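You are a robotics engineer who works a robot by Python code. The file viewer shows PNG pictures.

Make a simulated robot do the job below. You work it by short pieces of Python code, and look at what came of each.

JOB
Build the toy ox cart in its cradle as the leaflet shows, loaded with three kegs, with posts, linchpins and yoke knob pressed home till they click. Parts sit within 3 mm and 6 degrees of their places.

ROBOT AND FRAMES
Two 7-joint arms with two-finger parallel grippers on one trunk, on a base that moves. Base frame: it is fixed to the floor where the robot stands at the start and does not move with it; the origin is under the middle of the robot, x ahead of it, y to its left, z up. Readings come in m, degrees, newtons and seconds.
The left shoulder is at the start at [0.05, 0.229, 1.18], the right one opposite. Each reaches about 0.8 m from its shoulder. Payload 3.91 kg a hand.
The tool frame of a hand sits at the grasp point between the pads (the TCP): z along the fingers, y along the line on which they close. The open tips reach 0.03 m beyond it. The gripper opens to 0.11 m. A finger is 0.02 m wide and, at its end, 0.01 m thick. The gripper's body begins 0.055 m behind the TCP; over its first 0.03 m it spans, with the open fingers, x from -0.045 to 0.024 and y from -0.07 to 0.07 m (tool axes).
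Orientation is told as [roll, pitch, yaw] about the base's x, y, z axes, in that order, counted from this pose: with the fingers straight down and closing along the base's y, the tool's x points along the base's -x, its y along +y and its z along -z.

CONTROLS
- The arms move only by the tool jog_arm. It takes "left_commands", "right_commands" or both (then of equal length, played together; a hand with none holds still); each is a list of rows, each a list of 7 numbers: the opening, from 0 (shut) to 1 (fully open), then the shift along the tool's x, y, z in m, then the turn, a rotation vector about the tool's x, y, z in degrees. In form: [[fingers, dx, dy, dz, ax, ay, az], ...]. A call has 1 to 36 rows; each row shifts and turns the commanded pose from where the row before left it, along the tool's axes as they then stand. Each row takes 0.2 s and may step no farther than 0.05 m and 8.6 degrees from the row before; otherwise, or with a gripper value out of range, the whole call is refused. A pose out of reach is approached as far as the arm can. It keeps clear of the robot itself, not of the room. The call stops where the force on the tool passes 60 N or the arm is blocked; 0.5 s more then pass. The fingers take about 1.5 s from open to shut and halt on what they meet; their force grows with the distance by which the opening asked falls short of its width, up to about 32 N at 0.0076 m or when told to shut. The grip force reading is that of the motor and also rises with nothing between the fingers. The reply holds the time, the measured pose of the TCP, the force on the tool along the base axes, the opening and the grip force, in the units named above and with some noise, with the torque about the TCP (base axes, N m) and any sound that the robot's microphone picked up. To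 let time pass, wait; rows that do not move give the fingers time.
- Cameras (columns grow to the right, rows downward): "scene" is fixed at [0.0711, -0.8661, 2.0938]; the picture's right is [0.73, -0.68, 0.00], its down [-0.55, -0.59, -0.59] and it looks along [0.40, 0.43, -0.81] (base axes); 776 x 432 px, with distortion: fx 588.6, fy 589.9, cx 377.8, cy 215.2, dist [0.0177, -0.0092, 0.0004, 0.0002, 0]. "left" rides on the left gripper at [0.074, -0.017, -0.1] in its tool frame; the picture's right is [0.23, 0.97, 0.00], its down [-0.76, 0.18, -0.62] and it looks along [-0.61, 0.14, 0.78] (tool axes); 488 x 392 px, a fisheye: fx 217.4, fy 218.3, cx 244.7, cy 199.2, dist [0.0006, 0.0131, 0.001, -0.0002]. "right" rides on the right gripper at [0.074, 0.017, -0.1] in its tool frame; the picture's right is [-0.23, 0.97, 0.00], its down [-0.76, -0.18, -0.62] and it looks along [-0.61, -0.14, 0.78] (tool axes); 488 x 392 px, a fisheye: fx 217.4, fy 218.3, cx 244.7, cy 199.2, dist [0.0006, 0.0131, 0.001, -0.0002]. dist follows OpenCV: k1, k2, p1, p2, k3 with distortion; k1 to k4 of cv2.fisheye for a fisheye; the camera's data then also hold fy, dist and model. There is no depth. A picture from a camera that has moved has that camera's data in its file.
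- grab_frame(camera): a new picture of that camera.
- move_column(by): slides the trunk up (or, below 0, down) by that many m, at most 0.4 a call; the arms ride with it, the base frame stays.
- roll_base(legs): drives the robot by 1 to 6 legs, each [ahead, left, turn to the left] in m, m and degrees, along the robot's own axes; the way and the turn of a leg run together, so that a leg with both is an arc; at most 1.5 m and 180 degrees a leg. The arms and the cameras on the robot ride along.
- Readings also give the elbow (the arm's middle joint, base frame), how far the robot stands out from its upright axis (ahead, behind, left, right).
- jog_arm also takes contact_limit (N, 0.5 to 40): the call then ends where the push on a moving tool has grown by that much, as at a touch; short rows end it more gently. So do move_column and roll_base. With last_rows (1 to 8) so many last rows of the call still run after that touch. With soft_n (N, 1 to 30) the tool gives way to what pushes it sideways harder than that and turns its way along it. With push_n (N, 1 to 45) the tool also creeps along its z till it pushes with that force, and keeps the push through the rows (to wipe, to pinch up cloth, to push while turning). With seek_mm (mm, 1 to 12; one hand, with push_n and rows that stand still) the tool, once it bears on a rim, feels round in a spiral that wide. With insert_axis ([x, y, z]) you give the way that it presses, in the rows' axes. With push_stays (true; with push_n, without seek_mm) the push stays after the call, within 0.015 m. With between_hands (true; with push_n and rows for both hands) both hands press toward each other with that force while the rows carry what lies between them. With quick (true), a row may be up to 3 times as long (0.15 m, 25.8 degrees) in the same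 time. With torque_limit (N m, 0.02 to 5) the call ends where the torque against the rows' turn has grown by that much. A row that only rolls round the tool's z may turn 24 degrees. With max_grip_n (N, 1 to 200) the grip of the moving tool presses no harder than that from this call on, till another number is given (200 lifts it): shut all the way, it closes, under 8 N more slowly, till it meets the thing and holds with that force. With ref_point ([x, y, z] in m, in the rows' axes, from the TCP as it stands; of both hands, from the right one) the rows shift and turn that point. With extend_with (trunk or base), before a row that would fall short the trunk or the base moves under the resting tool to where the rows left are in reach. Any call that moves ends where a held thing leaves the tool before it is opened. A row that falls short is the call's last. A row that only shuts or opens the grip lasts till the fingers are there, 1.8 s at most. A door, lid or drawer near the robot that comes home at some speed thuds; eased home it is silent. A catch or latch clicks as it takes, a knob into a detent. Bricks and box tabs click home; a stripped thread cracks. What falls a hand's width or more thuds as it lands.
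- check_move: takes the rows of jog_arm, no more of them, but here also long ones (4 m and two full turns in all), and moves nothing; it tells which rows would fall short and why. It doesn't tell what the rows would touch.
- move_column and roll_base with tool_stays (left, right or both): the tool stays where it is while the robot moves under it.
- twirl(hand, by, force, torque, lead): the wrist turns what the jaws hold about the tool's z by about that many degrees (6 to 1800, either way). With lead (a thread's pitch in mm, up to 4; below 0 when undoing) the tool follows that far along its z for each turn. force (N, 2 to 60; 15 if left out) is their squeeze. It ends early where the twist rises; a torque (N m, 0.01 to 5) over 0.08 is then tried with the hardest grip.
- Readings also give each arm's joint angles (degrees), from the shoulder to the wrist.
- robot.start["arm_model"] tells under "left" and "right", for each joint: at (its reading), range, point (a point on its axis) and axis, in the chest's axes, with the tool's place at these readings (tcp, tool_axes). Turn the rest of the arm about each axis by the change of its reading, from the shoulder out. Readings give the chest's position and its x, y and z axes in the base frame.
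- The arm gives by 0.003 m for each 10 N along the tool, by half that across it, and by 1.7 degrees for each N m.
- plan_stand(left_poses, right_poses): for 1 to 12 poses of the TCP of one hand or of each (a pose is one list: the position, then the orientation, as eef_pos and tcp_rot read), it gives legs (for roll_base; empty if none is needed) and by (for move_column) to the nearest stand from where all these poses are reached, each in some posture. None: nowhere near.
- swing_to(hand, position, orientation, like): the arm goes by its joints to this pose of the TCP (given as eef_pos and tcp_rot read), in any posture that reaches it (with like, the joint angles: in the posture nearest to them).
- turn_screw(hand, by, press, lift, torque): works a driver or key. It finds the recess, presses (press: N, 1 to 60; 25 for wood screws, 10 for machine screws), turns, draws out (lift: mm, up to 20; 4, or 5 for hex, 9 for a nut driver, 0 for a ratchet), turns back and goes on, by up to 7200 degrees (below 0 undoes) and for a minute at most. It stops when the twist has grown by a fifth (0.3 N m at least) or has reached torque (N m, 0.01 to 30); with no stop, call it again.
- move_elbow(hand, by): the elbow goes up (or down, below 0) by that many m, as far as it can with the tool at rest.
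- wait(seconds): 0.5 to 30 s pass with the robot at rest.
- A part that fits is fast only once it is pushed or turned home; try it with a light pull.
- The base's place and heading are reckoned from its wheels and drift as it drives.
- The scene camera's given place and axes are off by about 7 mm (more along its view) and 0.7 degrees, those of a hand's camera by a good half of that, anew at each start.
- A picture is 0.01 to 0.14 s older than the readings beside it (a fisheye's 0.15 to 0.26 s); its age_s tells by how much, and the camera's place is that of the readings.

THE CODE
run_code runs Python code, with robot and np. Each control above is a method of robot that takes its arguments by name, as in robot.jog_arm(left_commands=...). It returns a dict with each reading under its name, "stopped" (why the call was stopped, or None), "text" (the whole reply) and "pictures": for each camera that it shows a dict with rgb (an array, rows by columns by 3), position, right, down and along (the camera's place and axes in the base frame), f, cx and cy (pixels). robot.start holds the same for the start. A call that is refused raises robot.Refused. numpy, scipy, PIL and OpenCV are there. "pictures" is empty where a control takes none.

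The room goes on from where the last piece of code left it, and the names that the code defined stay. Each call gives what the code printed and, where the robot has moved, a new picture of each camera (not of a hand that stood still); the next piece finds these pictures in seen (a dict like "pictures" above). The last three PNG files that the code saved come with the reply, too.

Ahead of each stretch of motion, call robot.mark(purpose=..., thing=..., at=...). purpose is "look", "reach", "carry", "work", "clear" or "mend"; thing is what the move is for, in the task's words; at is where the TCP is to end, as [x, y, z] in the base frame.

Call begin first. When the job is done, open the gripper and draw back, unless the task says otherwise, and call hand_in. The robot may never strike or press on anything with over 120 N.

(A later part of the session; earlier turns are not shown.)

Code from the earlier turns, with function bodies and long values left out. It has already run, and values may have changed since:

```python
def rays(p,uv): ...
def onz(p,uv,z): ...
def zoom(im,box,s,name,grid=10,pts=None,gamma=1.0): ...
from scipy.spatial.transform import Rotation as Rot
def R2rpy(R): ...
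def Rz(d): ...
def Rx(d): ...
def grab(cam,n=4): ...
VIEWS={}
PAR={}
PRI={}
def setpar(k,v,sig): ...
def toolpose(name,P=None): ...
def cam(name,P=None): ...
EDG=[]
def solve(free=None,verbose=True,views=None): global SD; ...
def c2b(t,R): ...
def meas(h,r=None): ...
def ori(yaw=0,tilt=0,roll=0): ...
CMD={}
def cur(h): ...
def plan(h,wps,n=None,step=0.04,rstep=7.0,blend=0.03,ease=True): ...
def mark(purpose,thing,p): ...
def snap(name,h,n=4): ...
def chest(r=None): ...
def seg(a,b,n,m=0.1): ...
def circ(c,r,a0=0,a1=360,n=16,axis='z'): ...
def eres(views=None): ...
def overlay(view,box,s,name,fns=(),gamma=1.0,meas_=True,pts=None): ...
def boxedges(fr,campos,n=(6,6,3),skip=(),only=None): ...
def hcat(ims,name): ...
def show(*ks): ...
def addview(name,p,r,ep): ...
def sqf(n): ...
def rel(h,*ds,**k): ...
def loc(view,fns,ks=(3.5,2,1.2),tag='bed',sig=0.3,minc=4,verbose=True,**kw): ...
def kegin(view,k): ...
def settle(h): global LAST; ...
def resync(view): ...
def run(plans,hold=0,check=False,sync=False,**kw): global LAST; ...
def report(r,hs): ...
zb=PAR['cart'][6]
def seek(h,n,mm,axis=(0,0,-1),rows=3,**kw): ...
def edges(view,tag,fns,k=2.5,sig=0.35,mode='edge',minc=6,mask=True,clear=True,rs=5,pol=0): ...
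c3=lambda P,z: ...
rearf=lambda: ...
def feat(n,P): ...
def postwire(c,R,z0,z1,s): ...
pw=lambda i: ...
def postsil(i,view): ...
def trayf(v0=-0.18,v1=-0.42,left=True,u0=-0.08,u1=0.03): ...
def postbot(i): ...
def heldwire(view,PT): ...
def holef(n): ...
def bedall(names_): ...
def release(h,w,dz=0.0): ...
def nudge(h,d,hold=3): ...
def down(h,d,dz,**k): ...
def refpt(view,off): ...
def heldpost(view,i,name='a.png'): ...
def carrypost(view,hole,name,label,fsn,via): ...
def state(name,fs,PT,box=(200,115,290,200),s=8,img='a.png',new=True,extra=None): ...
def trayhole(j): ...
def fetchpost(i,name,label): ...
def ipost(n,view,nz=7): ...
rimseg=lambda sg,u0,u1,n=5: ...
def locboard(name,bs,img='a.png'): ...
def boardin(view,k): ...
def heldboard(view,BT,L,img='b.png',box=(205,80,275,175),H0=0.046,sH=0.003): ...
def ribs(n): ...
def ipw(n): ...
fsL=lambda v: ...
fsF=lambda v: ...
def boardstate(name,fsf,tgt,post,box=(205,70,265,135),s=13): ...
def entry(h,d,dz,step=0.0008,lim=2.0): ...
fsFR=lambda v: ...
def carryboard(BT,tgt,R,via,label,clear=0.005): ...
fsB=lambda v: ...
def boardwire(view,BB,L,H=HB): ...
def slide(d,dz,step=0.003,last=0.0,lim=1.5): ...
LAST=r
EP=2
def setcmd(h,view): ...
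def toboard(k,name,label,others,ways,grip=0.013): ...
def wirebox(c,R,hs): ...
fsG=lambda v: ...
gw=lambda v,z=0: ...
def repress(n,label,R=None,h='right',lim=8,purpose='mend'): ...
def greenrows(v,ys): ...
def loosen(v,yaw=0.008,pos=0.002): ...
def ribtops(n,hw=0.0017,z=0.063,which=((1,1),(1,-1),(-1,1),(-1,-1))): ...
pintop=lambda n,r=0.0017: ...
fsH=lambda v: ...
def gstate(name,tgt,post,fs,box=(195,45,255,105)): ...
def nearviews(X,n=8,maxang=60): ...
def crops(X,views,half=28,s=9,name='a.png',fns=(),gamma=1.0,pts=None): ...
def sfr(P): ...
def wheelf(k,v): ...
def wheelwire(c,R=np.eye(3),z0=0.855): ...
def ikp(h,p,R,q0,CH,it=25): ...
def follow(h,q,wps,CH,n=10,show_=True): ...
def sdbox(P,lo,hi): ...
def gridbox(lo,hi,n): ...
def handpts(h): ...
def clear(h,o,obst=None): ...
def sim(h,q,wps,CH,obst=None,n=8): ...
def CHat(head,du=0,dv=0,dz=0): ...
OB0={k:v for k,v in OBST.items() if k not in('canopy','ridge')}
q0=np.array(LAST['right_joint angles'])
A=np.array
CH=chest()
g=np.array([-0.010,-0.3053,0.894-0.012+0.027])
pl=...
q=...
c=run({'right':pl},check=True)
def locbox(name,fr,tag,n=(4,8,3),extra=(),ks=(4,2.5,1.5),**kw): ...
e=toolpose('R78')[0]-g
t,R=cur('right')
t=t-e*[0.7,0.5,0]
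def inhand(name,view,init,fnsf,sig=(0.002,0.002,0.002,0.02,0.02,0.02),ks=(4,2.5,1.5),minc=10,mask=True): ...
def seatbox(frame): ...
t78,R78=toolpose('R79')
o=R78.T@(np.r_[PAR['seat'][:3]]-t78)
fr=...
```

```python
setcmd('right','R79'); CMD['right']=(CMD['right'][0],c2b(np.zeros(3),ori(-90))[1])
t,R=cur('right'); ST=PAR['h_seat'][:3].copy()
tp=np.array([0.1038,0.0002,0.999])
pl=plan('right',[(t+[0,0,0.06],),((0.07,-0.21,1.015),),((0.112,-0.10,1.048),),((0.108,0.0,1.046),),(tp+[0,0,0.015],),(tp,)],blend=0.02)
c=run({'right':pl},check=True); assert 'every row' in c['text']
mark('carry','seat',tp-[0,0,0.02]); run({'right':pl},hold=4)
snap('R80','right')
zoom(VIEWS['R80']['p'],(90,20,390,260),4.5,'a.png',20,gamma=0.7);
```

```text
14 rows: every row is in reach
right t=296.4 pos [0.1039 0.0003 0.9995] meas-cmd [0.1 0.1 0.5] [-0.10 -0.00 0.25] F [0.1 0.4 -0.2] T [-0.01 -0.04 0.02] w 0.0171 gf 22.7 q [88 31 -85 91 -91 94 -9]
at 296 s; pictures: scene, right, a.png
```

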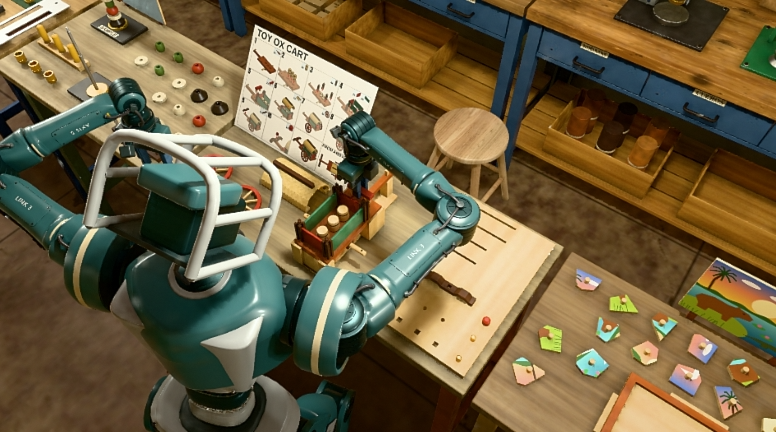

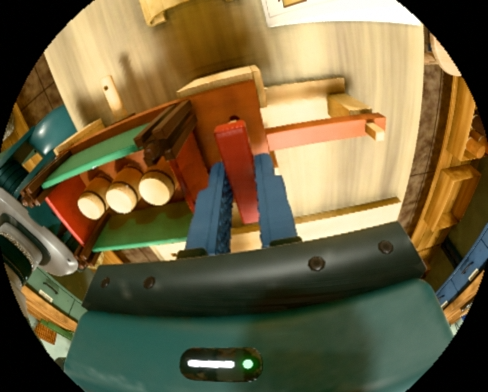

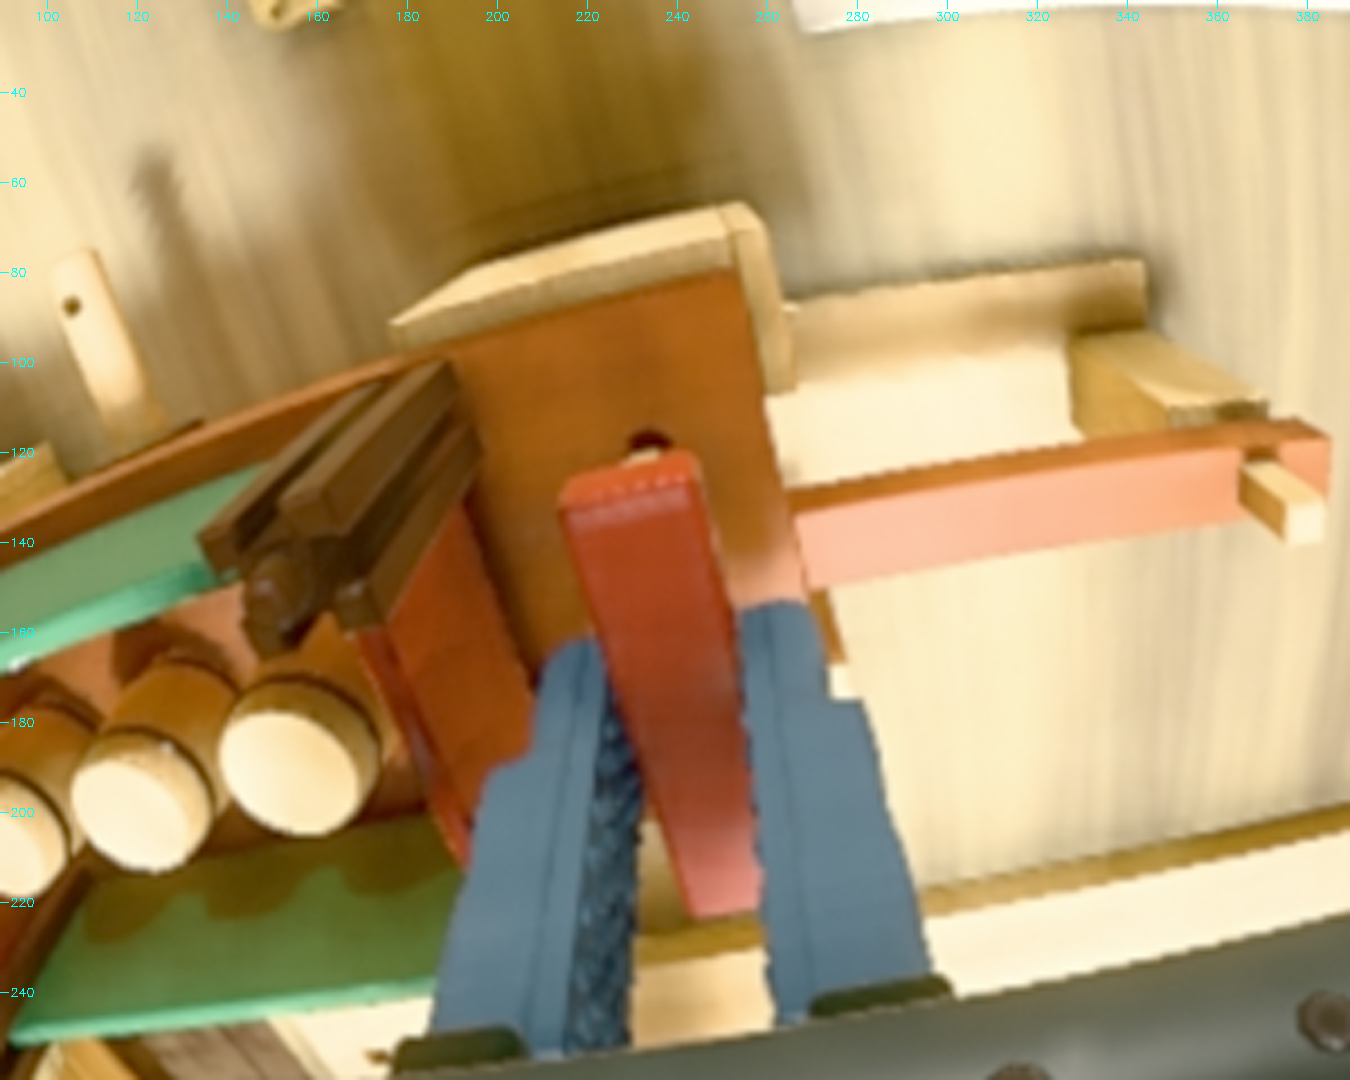

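```python
show('bedim','cart','rad')
fsS=lambda v:[lambda P:circ(feat('seatL',P),P['rad'][0],20,160,8)]+bedall(['axL'])+rimseg(1,-0.02,0.05,8)+rimseg(1,0.08,0.115,6)+[lambda P:seg([P['bedim'][1],0.046,zb],[P['bedim'][1],0.012,zb],8,0)]
overlay('R80',(90,60,300,170),7,'a.png',fsS('R80')+ribs('sqFL'),gamma=0.8);
```

```text
bedim [-0.085   0.122   0.0509  0.0134] sd 
cart [0.0678 0.0409 0.1038 0.0249 0.0379 0.0854 0.9368 0.9185 0.2138 0.9544] sd 
rad [0.0036 0.0023] sd
at 296 s; pictures: a.png
```

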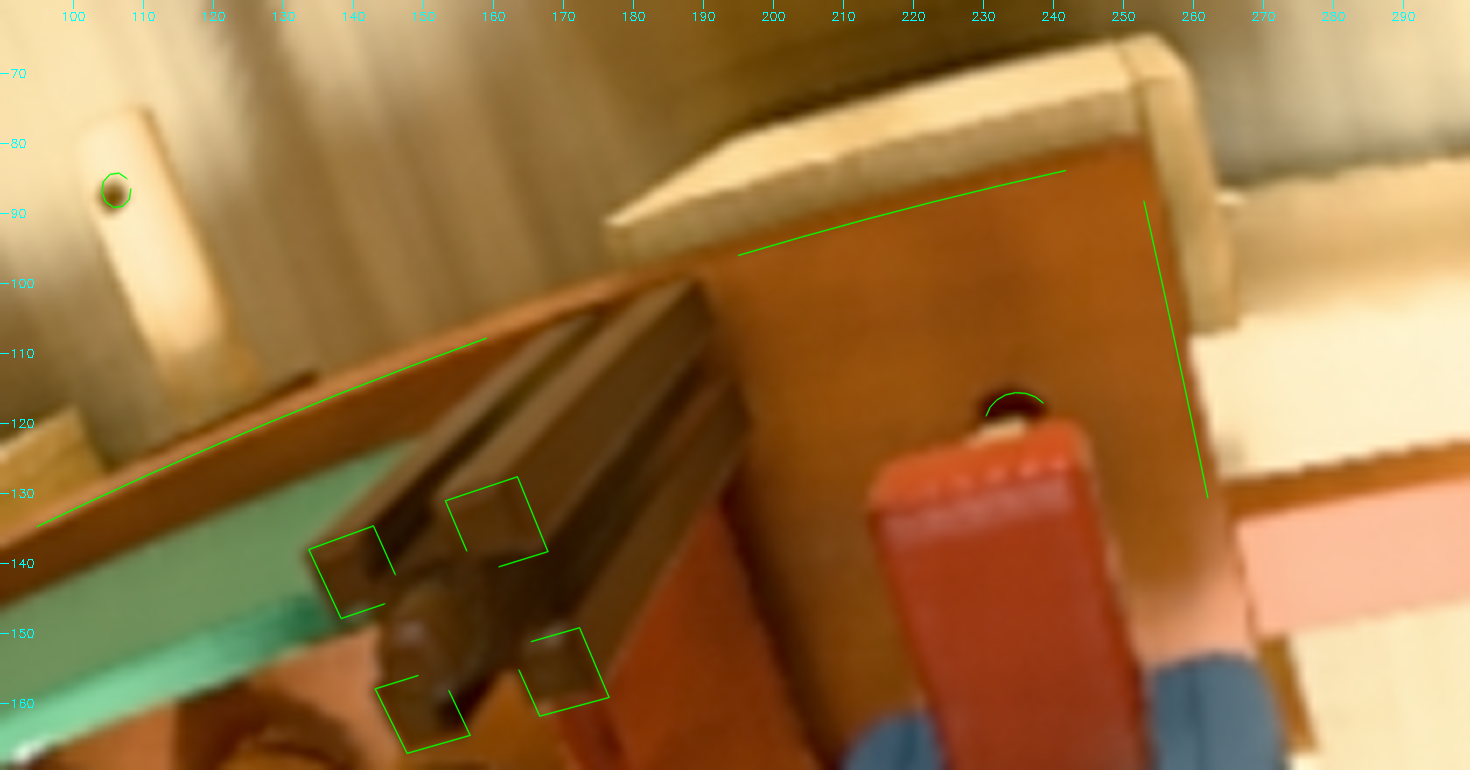

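```python
fsS=lambda v:[lambda P:circ(feat('seatL',P),P['rad'][0],10,170,10)]+bedall(['axL'])+ipost('sqFL',v)
loc('R80',fsS('R80'),ks=(2,1.5))
def seatstate(v):
    t,R=toolpose(v); x=PAR['h_seat']; Ro=R@Rot.from_rotvec(x[3:]*[0,0,1]).as_matrix(); to=t+R@x[:3]
    pegs=[to+Ro@[s*0.025,0,0.037] for s in (1,-1)]
    print('peg errors mm',np.round((pegs[0]-feat('seatL',PAR))*1000,1),np.round((pegs[1]-feat('seatR',PAR))*1000,1),R2rpy(R))
    legs=[circ([0.025,0,z],r,-5,365,24)@Ro.T+to for z,r in ((0.027,0.005),(0.037,0.003))]
    overlay(v,(205,100,260,150),16,'a.png',legs+[circ(feat('seatL',PAR),0.0036,-5,365,24)]+wirebox(to+Ro@[0,0,0.005],Ro,np.array([0.0707,0.0172,0.0098])/2),gamma=0.8,meas_=False)
    return (pegs[0]+pegs[1])/2-[0.1038,0,zb]
e=seatstate('R80')
```

```text
R80 bed 33 med 0.20 | 
view corr [ 0.7 -0.4  0.8] [ 0.01 -0.06 -0.26] tool [0.1051 0.0004 0.9991]
peg errors mm [ 1.2  0.2 11. ] [ 1.5  0.1 11. ] [  0.0458   0.0233 -90.0401]
at 296 s; pictures: a.png
```

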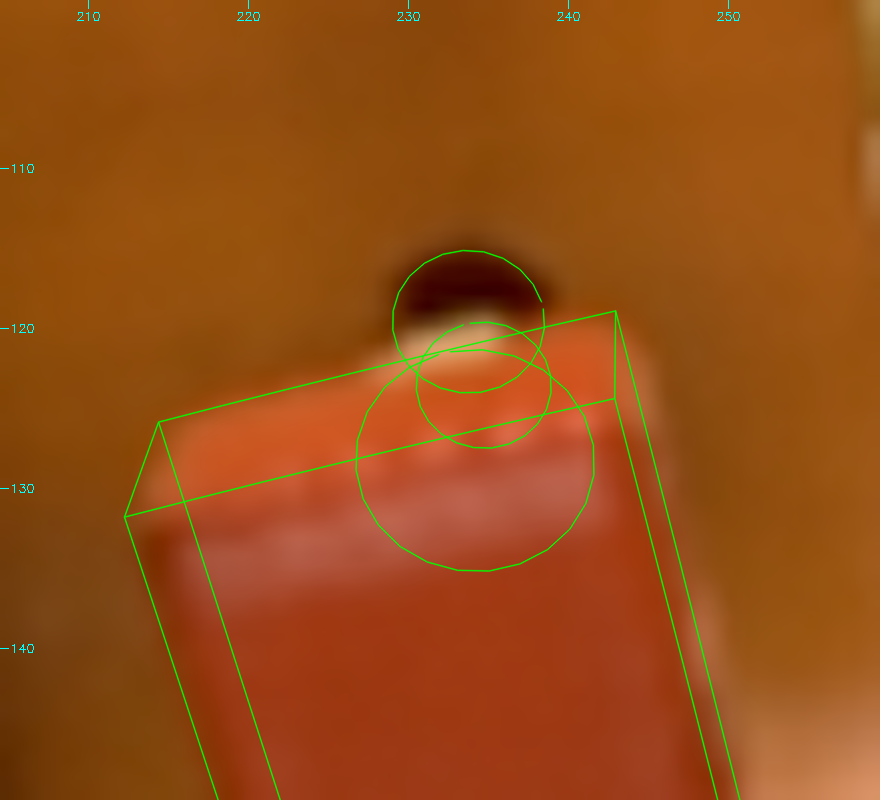

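```python
fr=inhand('h_seat','R80',PAR['h_seat'].copy(),lambda f:boxedges(seatbox(f),cam('R80')['position'],(12,5,0)),sig=(0.001,0.0005,0.0005,0.01,0.01,0.02),ks=(2.5,1.5),minc=5)
a=overlay('R80',(195,105,280,235),7,None,wirebox(*seatbox(fr)(PAR)))
b=overlay('R79',(195,105,280,235),7,None,[],meas_=False)
hcat([a,b],'b.png')
e=seatstate('R80')
```

```text
R80 bed 33 med 0.20 | R80 h_seat 20 med 0.47 | 
h_seat [-0.5  0.1 14.2] [1.18 0.03 0.6 ] sd [0.2 0.1 0.4] [0.52 0.37 0.28]
peg errors mm [ 1.7 -0.1 11.1] [ 1.2 -0.2 11.1] [  0.0458   0.0233 -90.0401]
at 296 s; pictures: b.png, a.png
```

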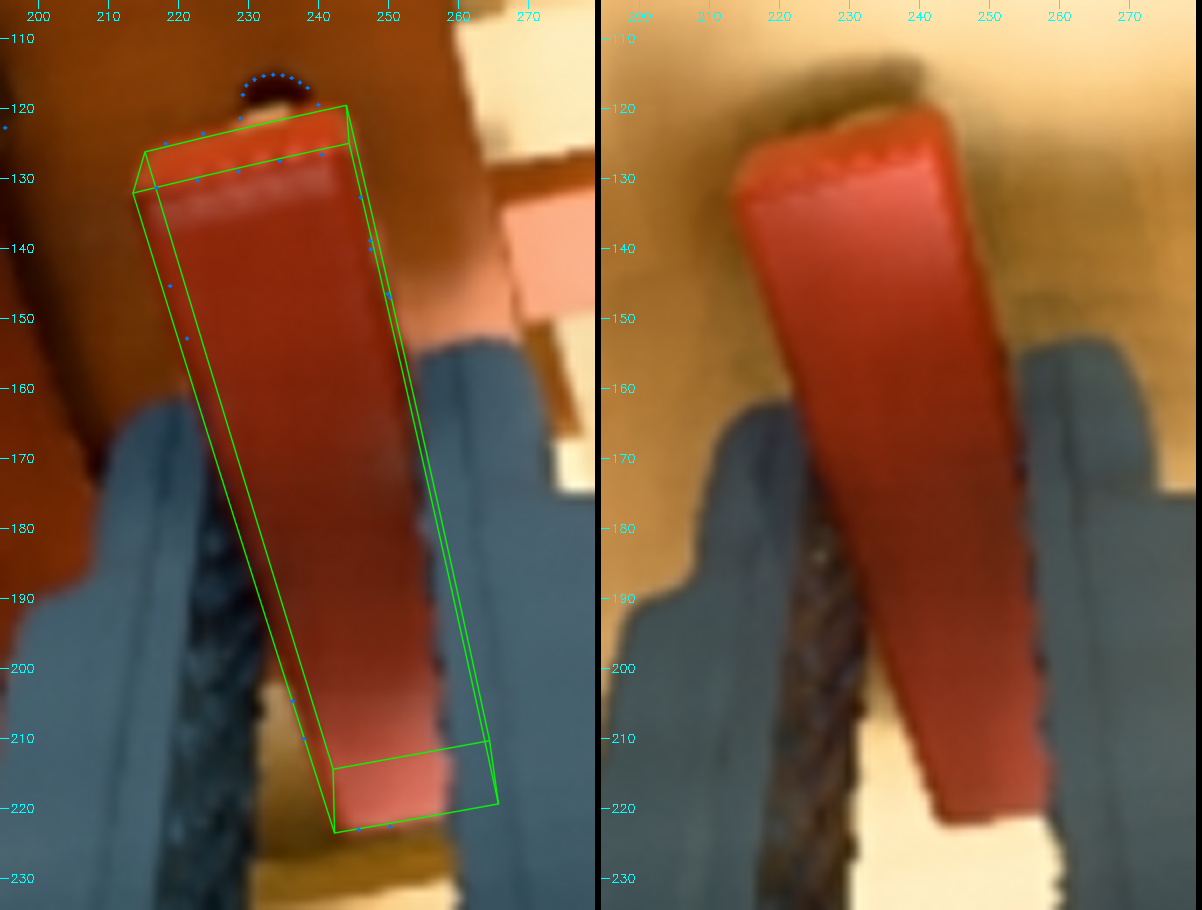

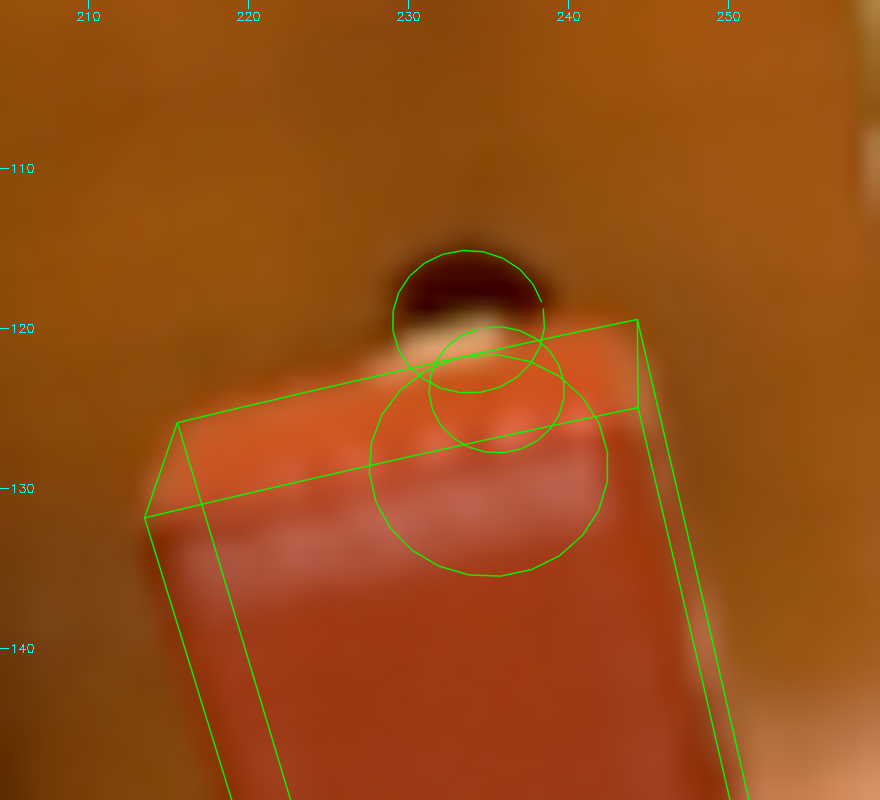

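```python
resync('R80'); t,R=cur('right'); p=t+[-0.001,0,0]
zs=np.cumsum([0.002,0.003,0.002]+[0.0012]*16)
r=run({'right':[(p-[0,0,z],R,0.0) for z in zs]},hold=1,contact_limit=2.5)
settle('right'); snap('R81','right'); loc('R81',bedall(['axL'])+ipost('sqFL','R81'),ks=(3,1.5)); e=seatstate('R81')
zoom(VIEWS['R81']['p'],(120,40,320,240),5,'b.png',20,gamma=0.7);
```

```text
right t=300.5 pos [0.1027 -0.0010 0.9795] meas-cmd [-1.4 -1.3 6.6] [-0.10 -0.00 0.25] F [-0.1 0.9 -0.2] T [0.02 -0.02 -0.01] w 0.0171 gf 22.9 q [86 31 -86 92 -93 92 -9]
   ["stopped in row 18 (right hand): the force on the tool changed by as much as was asked; the commanded pose now lies on the row's line, as far along as the tool got"]
right t=301.0 pos [0.1027 -0.0010 0.9795] meas-cmd [0.0 0.0 0.0] [-0.10 -0.00 0.25] F [0.3 0.6 -0.1] T [0.04 -0.02 -0.01] w 0.0171 gf 22.7 q [86 31 -86 92 -93 92 -9]
R81 bed 22 med 0.21 | 
view corr [1.7 1.2 0.7] [ 0.04 -0.   -0.11] tool [0.105  0.0004 0.9793]
peg errors mm [ 1.5  0.  -8.7] [ 1.1 -0.1 -8.8] [  0.0016   0.0389 -89.8827]
at 301 s; pictures: scene, right, a.png, b.png
```

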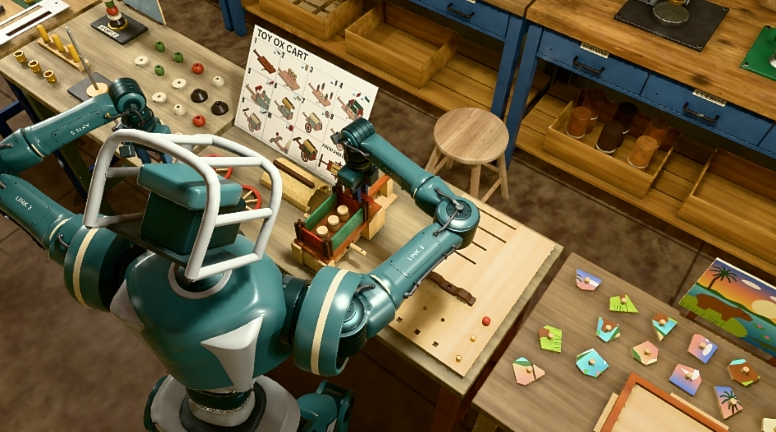

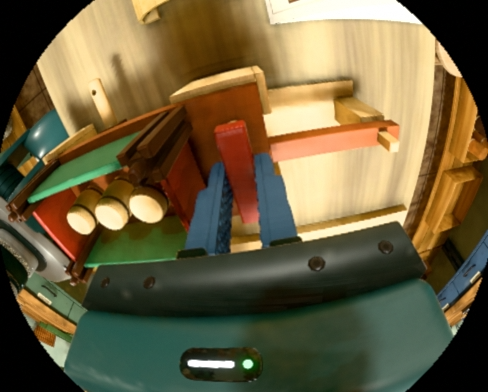

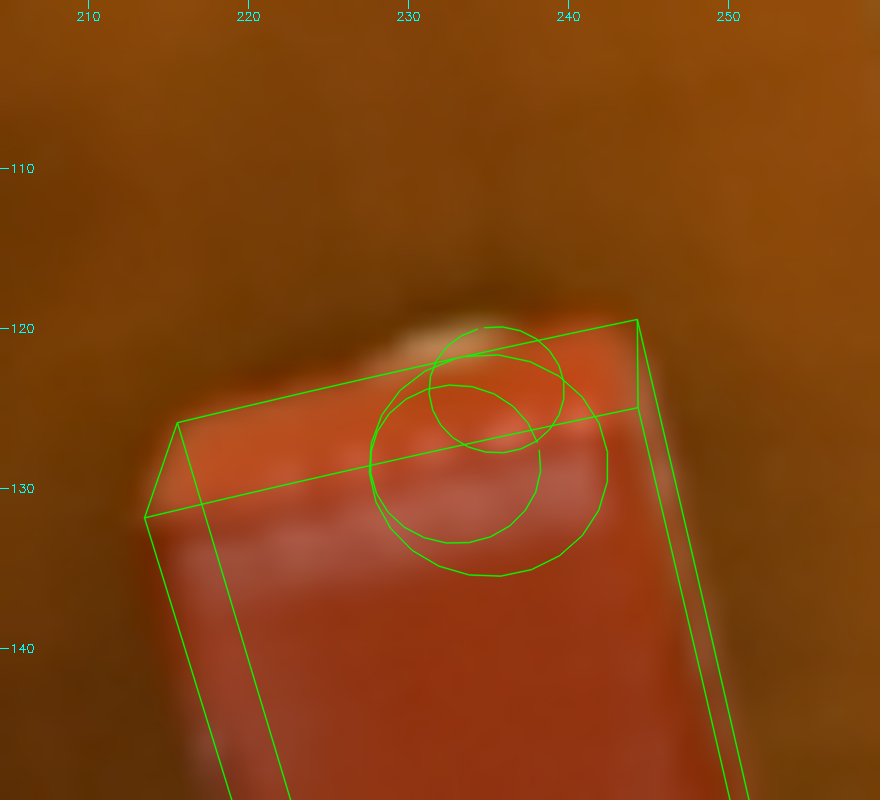

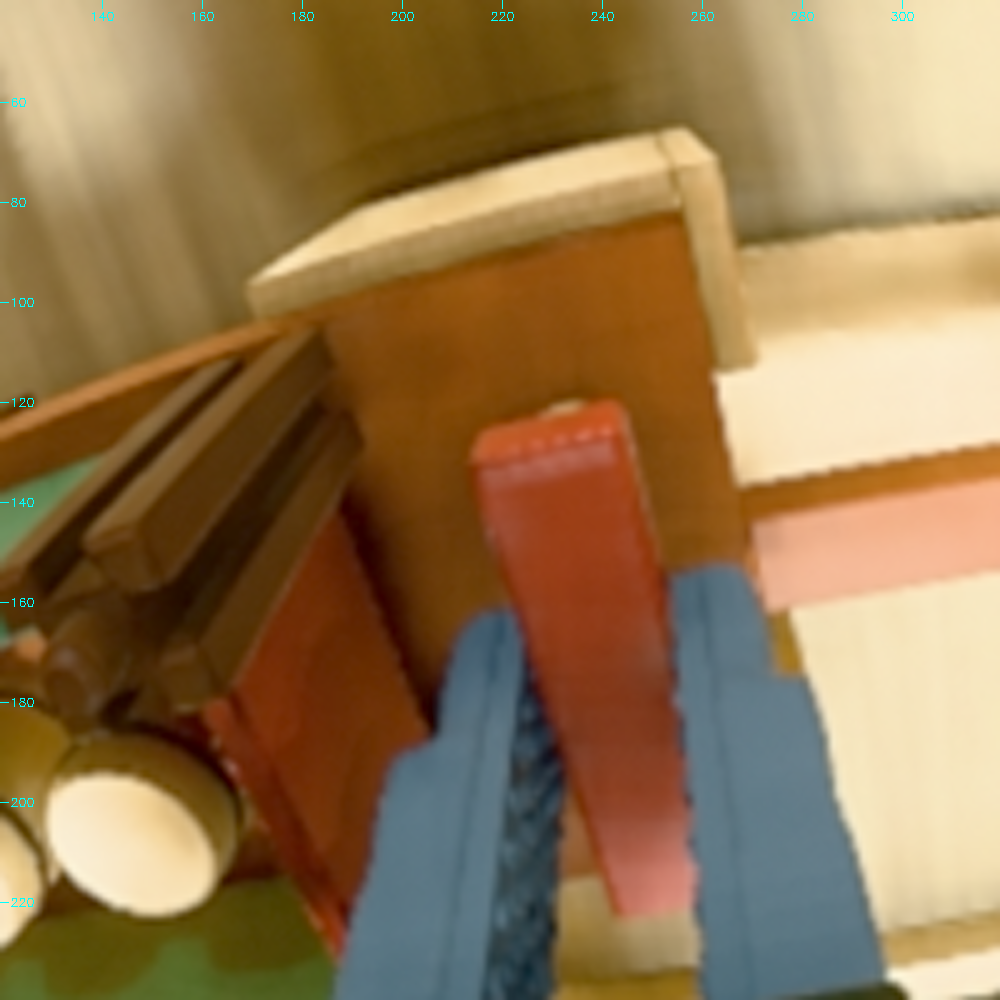

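```python
c0=PAR['seat']; legs=[circ([c0[0],c0[1]+0.025,z],r,-5,365,24) for z,r in ((0.8845,0.005),(0.8943-0.0283,0.005),(0.8943-0.037,0.003))]
crops([c0[0],c0[1]+0.025,0.868],['R33','R38','R52'],half=18,s=13,name='a.png',fns=legs,gamma=0.9)
crops([c0[0],c0[1]+0.025,0.868],['R33','R38','R52'],half=18,s=13,name='b.png',gamma=0.9)
S=grab('scene',8); addview('S6',S,None,EP)
crops([0.104,0,0.95],['S6'],half=40,s=10,name='c.png')
```

```text
R33 313 179 | R38 64 183 | R52 40 186 | 
R33 313 179 | R38 64 183 | R52 40 186 | 
S6 319 157 |
at 301 s; pictures: a.png, b.png, c.png
```

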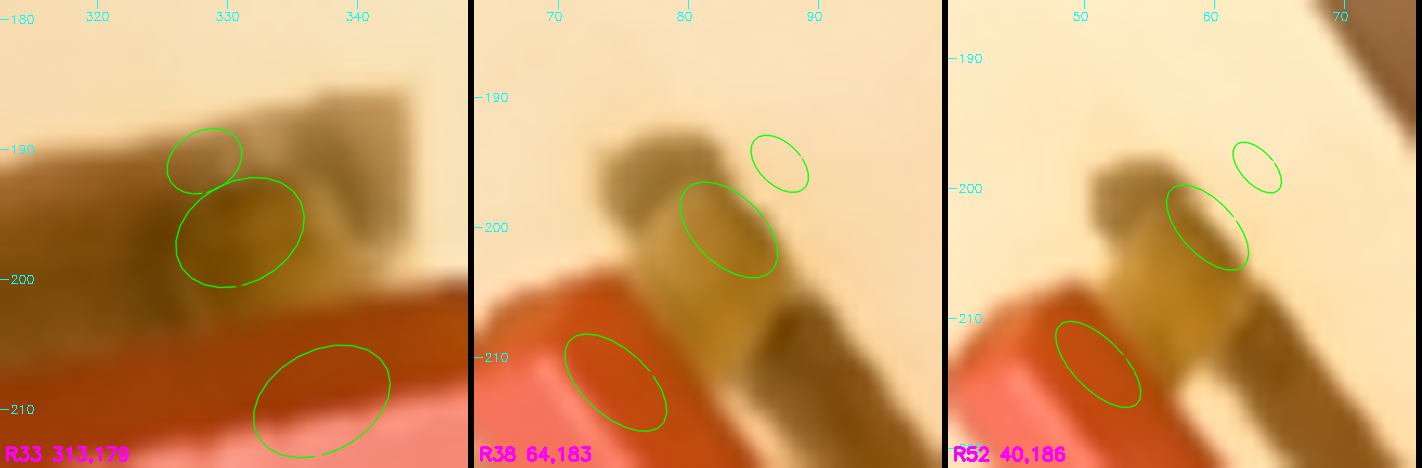

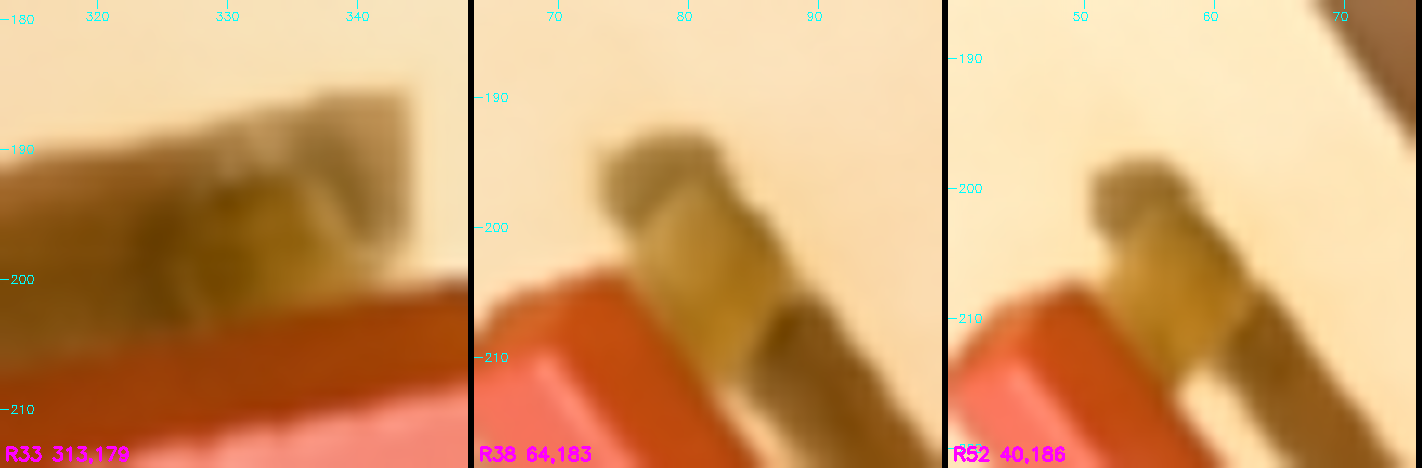

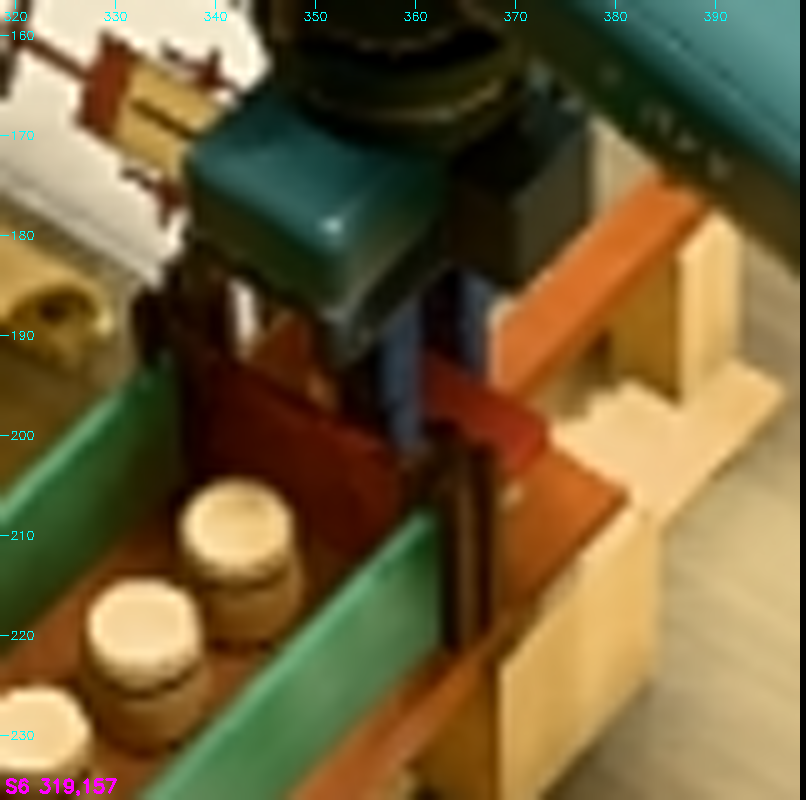

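```python
setpar('ridge',[0.087,0.212,0.909,0.0],[0.004,0.004,0.004,0.03]); setpar('rdim',[0.009,0.136,0.010],[0.003,0.005,0.003])
def rfr(P):
    u,v,z,y=P['ridge']; w,l,t=P['rdim']; return np.array([u,v,z-t/2]),Rz(np.degrees(y)),np.array([w,l,t])/2
rvs=['R21','R9','L5','L11','L2','R62','R68','R72','R32']
for kk in (4,2.5,1.3):
    for v in rvs: edges(v,'ridge',boxedges(rfr,cam(v)['position'],(4,10,3),only='sil'),k=kk,sig=0.5,minc=14)
    solve(free=['ridge','rdim'],views=rvs,verbose=kk==1.3)
crops(rfr(PAR)[0],['R21','L5'],half=70,s=5,name='a.png',fns=wirebox(*rfr(PAR)))
crops(rfr(PAR)[0],['L2','L11'],half=65,s=5.5,name='b.png',fns=wirebox(*rfr(PAR)))
crops(rfr(PAR)[0]+[0,-0.04,-0.02],['R72','S6'],half=45,s=8,name='c.png',fns=wirebox(*rfr(PAR)))
```

```text
cost 360.1 n 1054
ridge [0.0857 0.2117 0.9139 0.0029] sd [0.1 0.1 0.2 1.7]
rdim [0.0103 0.138  0.0137] sd [0.2 0.2 0.3]
R21 336 60 | L5 307 116 | 
L2 136 139 | L11 25 125 | 
R72 339 93 | S6 259 140 |
at 301 s; pictures: a.png, b.png, c.png
```

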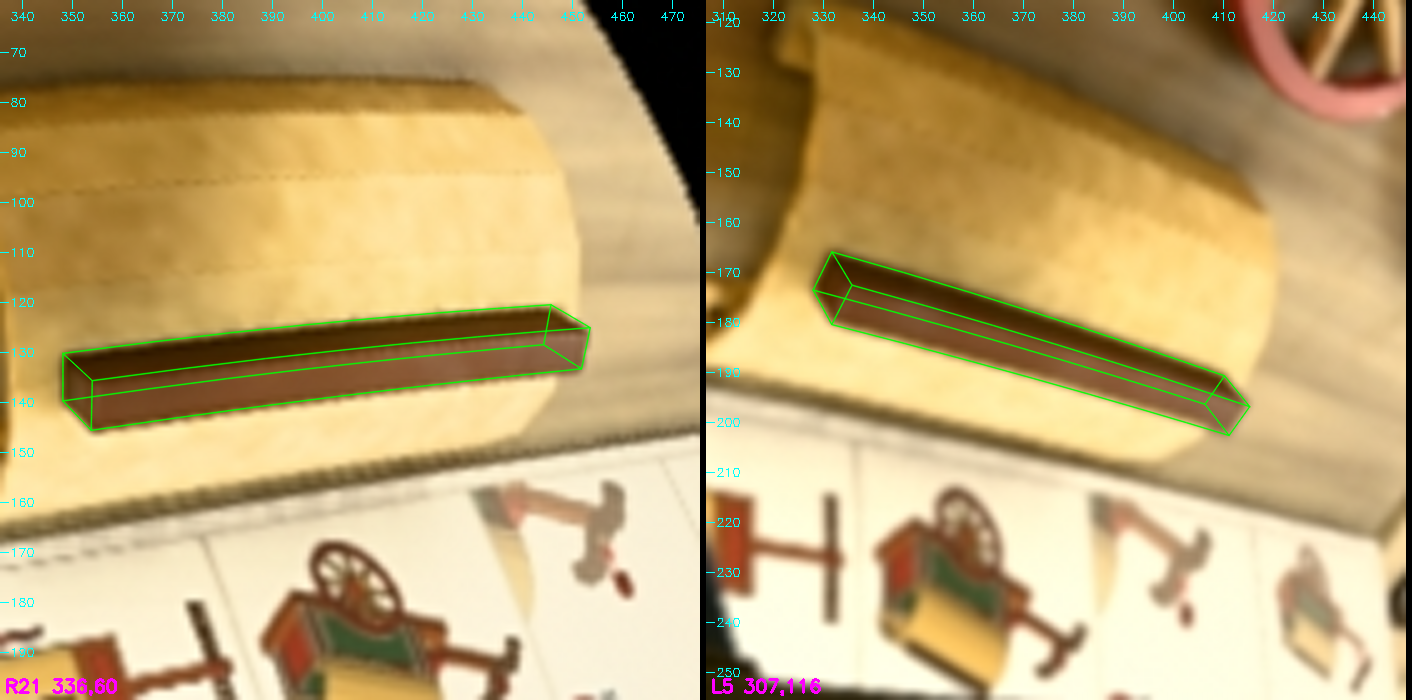

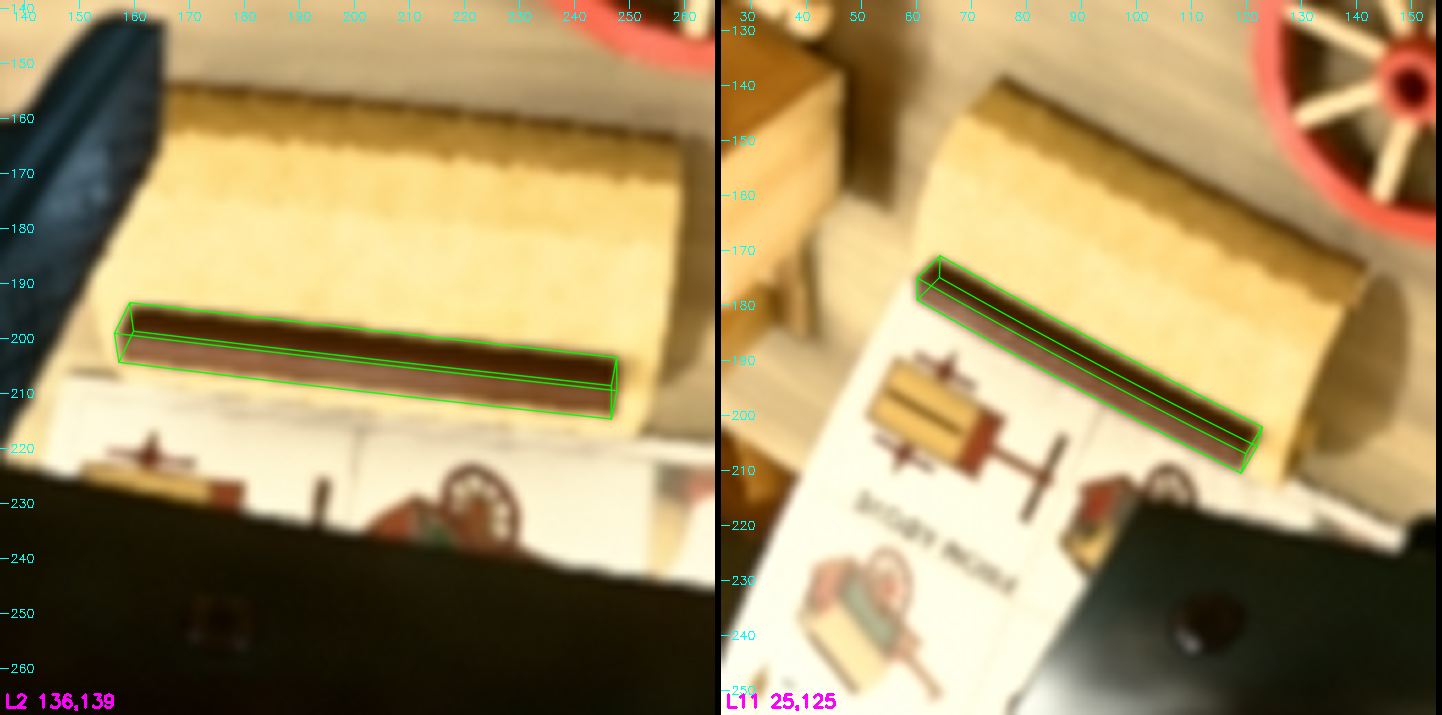

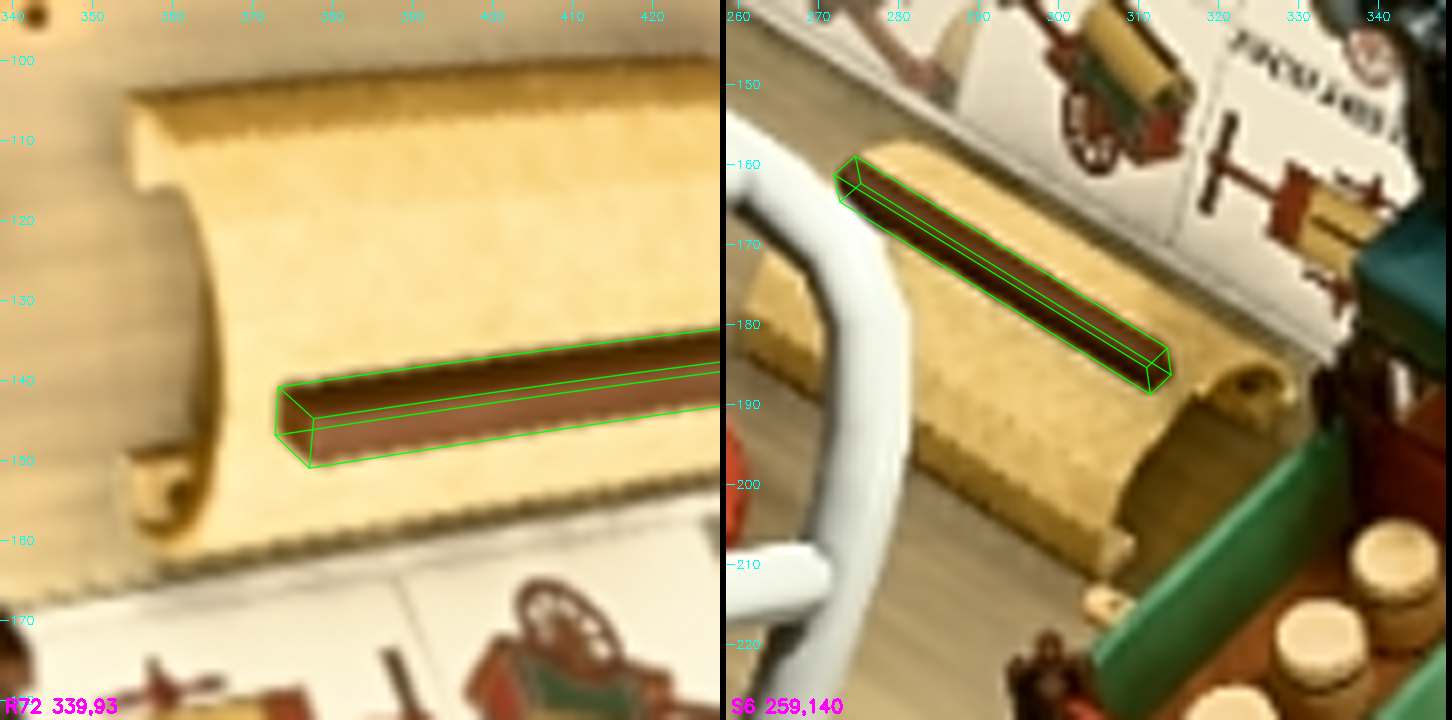

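```python
cS=cam('S6'); B=onz(cS,[(235,124),(343,187.5)],0.855); print('bottom',B)
ax=(B[0]-B[1]); ax/=np.linalg.norm(ax)
for b,uv in ((B[0],(255,25)),(B[1],(378,88))):
    d=rays(cS,uv)[0]; s=((b-cS['position'])@ax)/(d@ax); T=cS['position']+s*d; print('top',T,'lean',np.degrees(np.arctan2(T[0]-b[0],T[2]-b[2])))
print(np.round(LAST['left_joint angles']),cur('left')[0],meas('left')[0])
OB1=dict(OB0); OB1['leaflet']=([0.165,0.12,0.95],[0.3,0.5,1.14])
gC=np.array([0.0857,0.2117,0.9139-0.0115+0.028])
qL=sim('left',np.array(LAST['left_joint angles']),[((-0.05,0.28,1.06),ori(60)),(gC+[-0.01,0,0.06],ori(90)),(gC,ori(90),'ridge'),(gC+[-0.02,0,0.13],ori(90)),((0.0,0.12,1.11),ori(40)),((0,0,1.11),ori(0)),((0,0,1.075),ori(0),'place')],chest(),OB1)
qL=sim('left',np.array(LAST['left_joint angles']),[((-0.05,0.28,1.06),ori(60)),(gC+[-0.01,0,0.06],ori(90)),(gC,ori(90),'ridge'),(gC+[-0.02,0,0.13],ori(90)),((0.0,0.12,1.11),ori(140)),((0,0,1.11),ori(180)),((0,0,1.075),ori(180),'place')],chest(),OB1)
```

```text
bottom [[0.1548 0.5115 0.855 ]
 [0.1612 0.1049 0.855 ]]
top [0.302  0.5138 1.1119] lean 29.809171272429307
top [0.3209 0.1074 1.0933] lean 33.82565973654425
[ 116.   76. -102.  117.  -78.   98. -139.] [-0.1706  0.3859  1.0734] [-0.1703  0.3861  1.074 ]
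           [-0.05  0.28  1.06] [ 111   46 -104  105  -75   88  -84] err 0.000 clr 0.132 body/leaflet elb [-0.3   0.44  1.26] J2max 72
           [0.076 0.212 0.99 ] [ 101   19 -107   75  -77   80  -58] err 0.000 clr 0.019 body/leaflet elb [-0.19  0.35  1.23] J2max 42
ridge      [0.086 0.212 0.93 ] [  95   17 -109   70  -80   75  -60] err 0.000 clr 0.009 body/leaflet elb [-0.18  0.34  1.19] J2max 19
           [0.066 0.212 1.06 ] [ 107   21 -104   76  -73   87  -58] err 0.000 clr 0.012 body/leaflet elb [-0.2   0.35  1.26] J2max 20
           [0.   0.12 1.11] [112  19 -95  92 -70  92 -88] err 0.000 clr 0.033 body/leaflet elb [-0.2   0.34  1.29] J2max 21
           [0.   0.   1.11] [ 109    1  -90   84  -71   93 -117] err 0.000 clr 0.103 body/leaflet elb [-0.15  0.26  1.28] J2max 17
place      [0.    0.    1.075] [ 106    1  -92   87  -74   89 -116] err 0.000 clr 0.122 body/cartlow elb [-0.15  0.26  1.26] J2max 1
           [-0.05  0.28  1.06] [ 111   46 -104  105  -75   88  -84] err 0.000 clr 0.132 body/leaflet elb [-0.3   0.44  1.26] J2max 72
           [0.076 0.212 0.99 ] [ 101   19 -107   75  -77   80  -58] err 0.000 clr 0.019 body/leaflet elb [-0.19  0.35  1.23] J2max 42
ridge      [0.086 0.212 0.93 ] [  95   17 -109   70  -80   75  -60] err 0.000 clr 0.009 body/leaflet elb [-0.18  0.34  1.19] J2max 19
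           [0.066 0.212 1.06 ] [ 107   21 -104   76  -73   87  -58] err 0.000 clr 0.012 body/leaflet elb [-0.2   0.35  1.26] J2max 20
           [0.   0.12 1.11] [ 119   18 -104   92  -63   85    9] err 0.000 clr 0.035 body/leaflet elb [-0.21  0.33  1.32] J2max 21
           [0.   0.   1.11] [ 123   -1 -106   84  -55   80   56] err 0.000 clr 0.098 cam/leaflet elb [-0.18  0.24  1.34] J2max 15
place      [0.    0.    1.075] [ 121   -1 -108   87  -57   76   58] err 0.000 clr 0.114 cam/leaflet elb [-0.17  0.24  1.33] J2max 0
at 301 s; pictures: none, as the robot has not moved
```

```python
resync('R81'); t,R=cur('right')
mark('clear','seat',t+[0,0,0.08])
run({'right':[(t,R,0.023/0.11)]})
plR=plan('right',[(t+[0.002,0,0.085],R,0.023),((0.08,-0.13,1.085),ori(-45,5),0.023),((0.0,-0.20,1.06),ori(30,25),0.023)],blend=0.025)
plL=plan('left',[((-0.03,0.27,1.05),ori(65),0.04),(gC+[0,0,0.06],ori(90),0.028),(gC,ori(90),0.028)],blend=0.03,n=len(plR))
q=np.array(LAST['right_joint angles'])
for p,R_,_ in plR: q,err,P=ikp('right',p,R_,q,chest())
print(np.round(q),err,len(plR),len(plL))
c=run({'right':plR,'left':plL},check=True); assert 'every row' in c['text']
mark('reach','canopy',gC); run({'right':plR,'left':plL},hold=3)
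snap('L12','left'); snap('R82','right')
PRI['view_L12']=(np.zeros(6),np.array([0.003,0.003,0.001,0.0017,0.0017,0.004]))
locbox('L12',rfr,'ridge',n=(4,12,3),ks=(6,3,1.5),only='sil')
overlay('L12',(100,0,400,260),4,'a.png',wirebox(*rfr(PAR)))
e=toolpose('L12')[0]-gC; print(e*1000)
```

```text
right t=301.6 pos [0.1030 -0.0017 0.9787] meas-cmd [-2.0 -2.2 -0.6] [-0.10 -0.00 0.25] F [-0.2 -0.0 -0.2] T [-0.01 0.03 -0.01] w 0.0231 gf 0.0 q [86 31 -86 92 -93 92 -9]
[  53.   79.  -34.  143.  -95.   93. -130.] 0.023794411054681434 22 22
22 rows: right hand would fall short: row 20, 21, 22 (row 20: joint 4 at its end (1 is at the shoulder); short by 0.008 m and 5.0 degrees; the last pose is in reach with the trunk moved by -0.1 m; with extend_with the robot looks for a place from which the rows are in reach)
Traceback (most recent call last):
  File "code149", line 9, in <module>
    c=run({'right':plR,'left':plL},check=True); assert 'every row' in c['text']
                                                       ^^^^^^^^^^^^^^^^^^^^^^^^
AssertionError
at 302 s; pictures: scene, right
```

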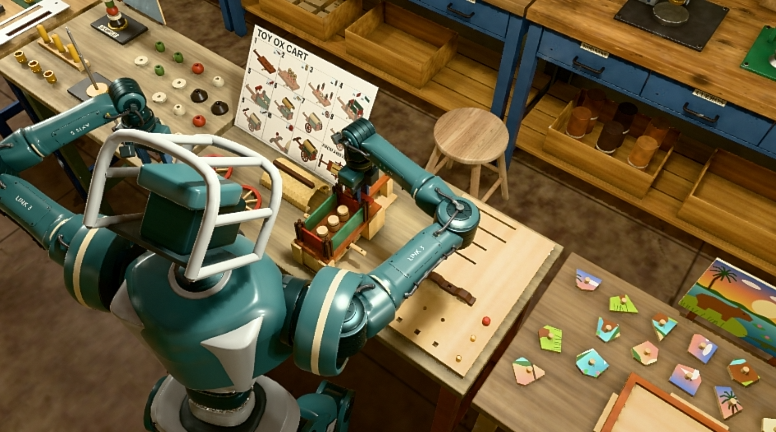

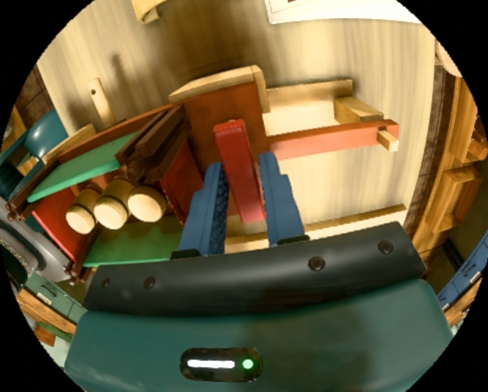

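```python
t,R=cur('right')
plR=plan('right',[(t+[0.002,0,0.085],R,0.023),((0.09,-0.14,1.07),ori(-40),0.023),((0.06,-0.215,1.01),ori(30),0.023)],blend=0.025)
plL=plan('left',[((-0.03,0.27,1.05),ori(65),0.04),(gC+[0,0,0.06],ori(90),0.028),(gC,ori(90),0.028)],blend=0.03,n=len(plR))
q=np.array(LAST['right_joint angles'])
for p,R_,_ in plR: q,err,P=ikp('right',p,R_,q,chest())
print(np.round(q),err,len(plR),len(plL))
c=run({'right':plR,'left':plL},check=True); assert 'every row' in c['text']
mark('reach','canopy',gC); run({'right':plR,'left':plL},hold=3)
snap('L12','left'); snap('R82','right')
PRI['view_L12']=(np.zeros(6),np.array([0.003,0.003,0.001,0.0017,0.0017,0.004]))
locbox('L12',rfr,'ridge',n=(4,12,3),ks=(6,3,1.5),only='sil')
overlay('L12',(100,0,400,260),4,'a.png',wirebox(*rfr(PAR)))
e=toolpose('L12')[0]-gC; print(e*1000)
```

```text
[  85.   72.  -79.  121.  -88.   96. -140.] 1.785537214848103e-05 22 22
22 rows: every row is in reach
right t=306.6 pos [0.0567 -0.2169 1.0094] meas-cmd [-3.3 -1.9 -0.6] [0.22 0.01 -0.15] F [0.1 0.0 -0.1] T [-0.02 0.01 -0.01] w 0.0231 gf 0.1 q [82 72 -77 122 -89 96 -140]
left t=306.6 pos [0.0854 0.2112 0.9310] meas-cmd [-0.3 -0.5 0.6] [0.00 0.00 0.15] F [-0.2 -0.0 -0.3] T [0.01 0.01 0.00] w 0.0285 gf 0.0 q [94 17 -107 70 -81 76 -60]
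L12 ridge 32 med 0.43 | 
view corr [ 1.1 -0.2 -3.1] tool [0.0878 0.2107 0.9272] [ 0.0485  0.041  89.9656]
[ 2.0625 -0.9671 -3.2164]
at 307 s; pictures: scene, right, left, a.png
```

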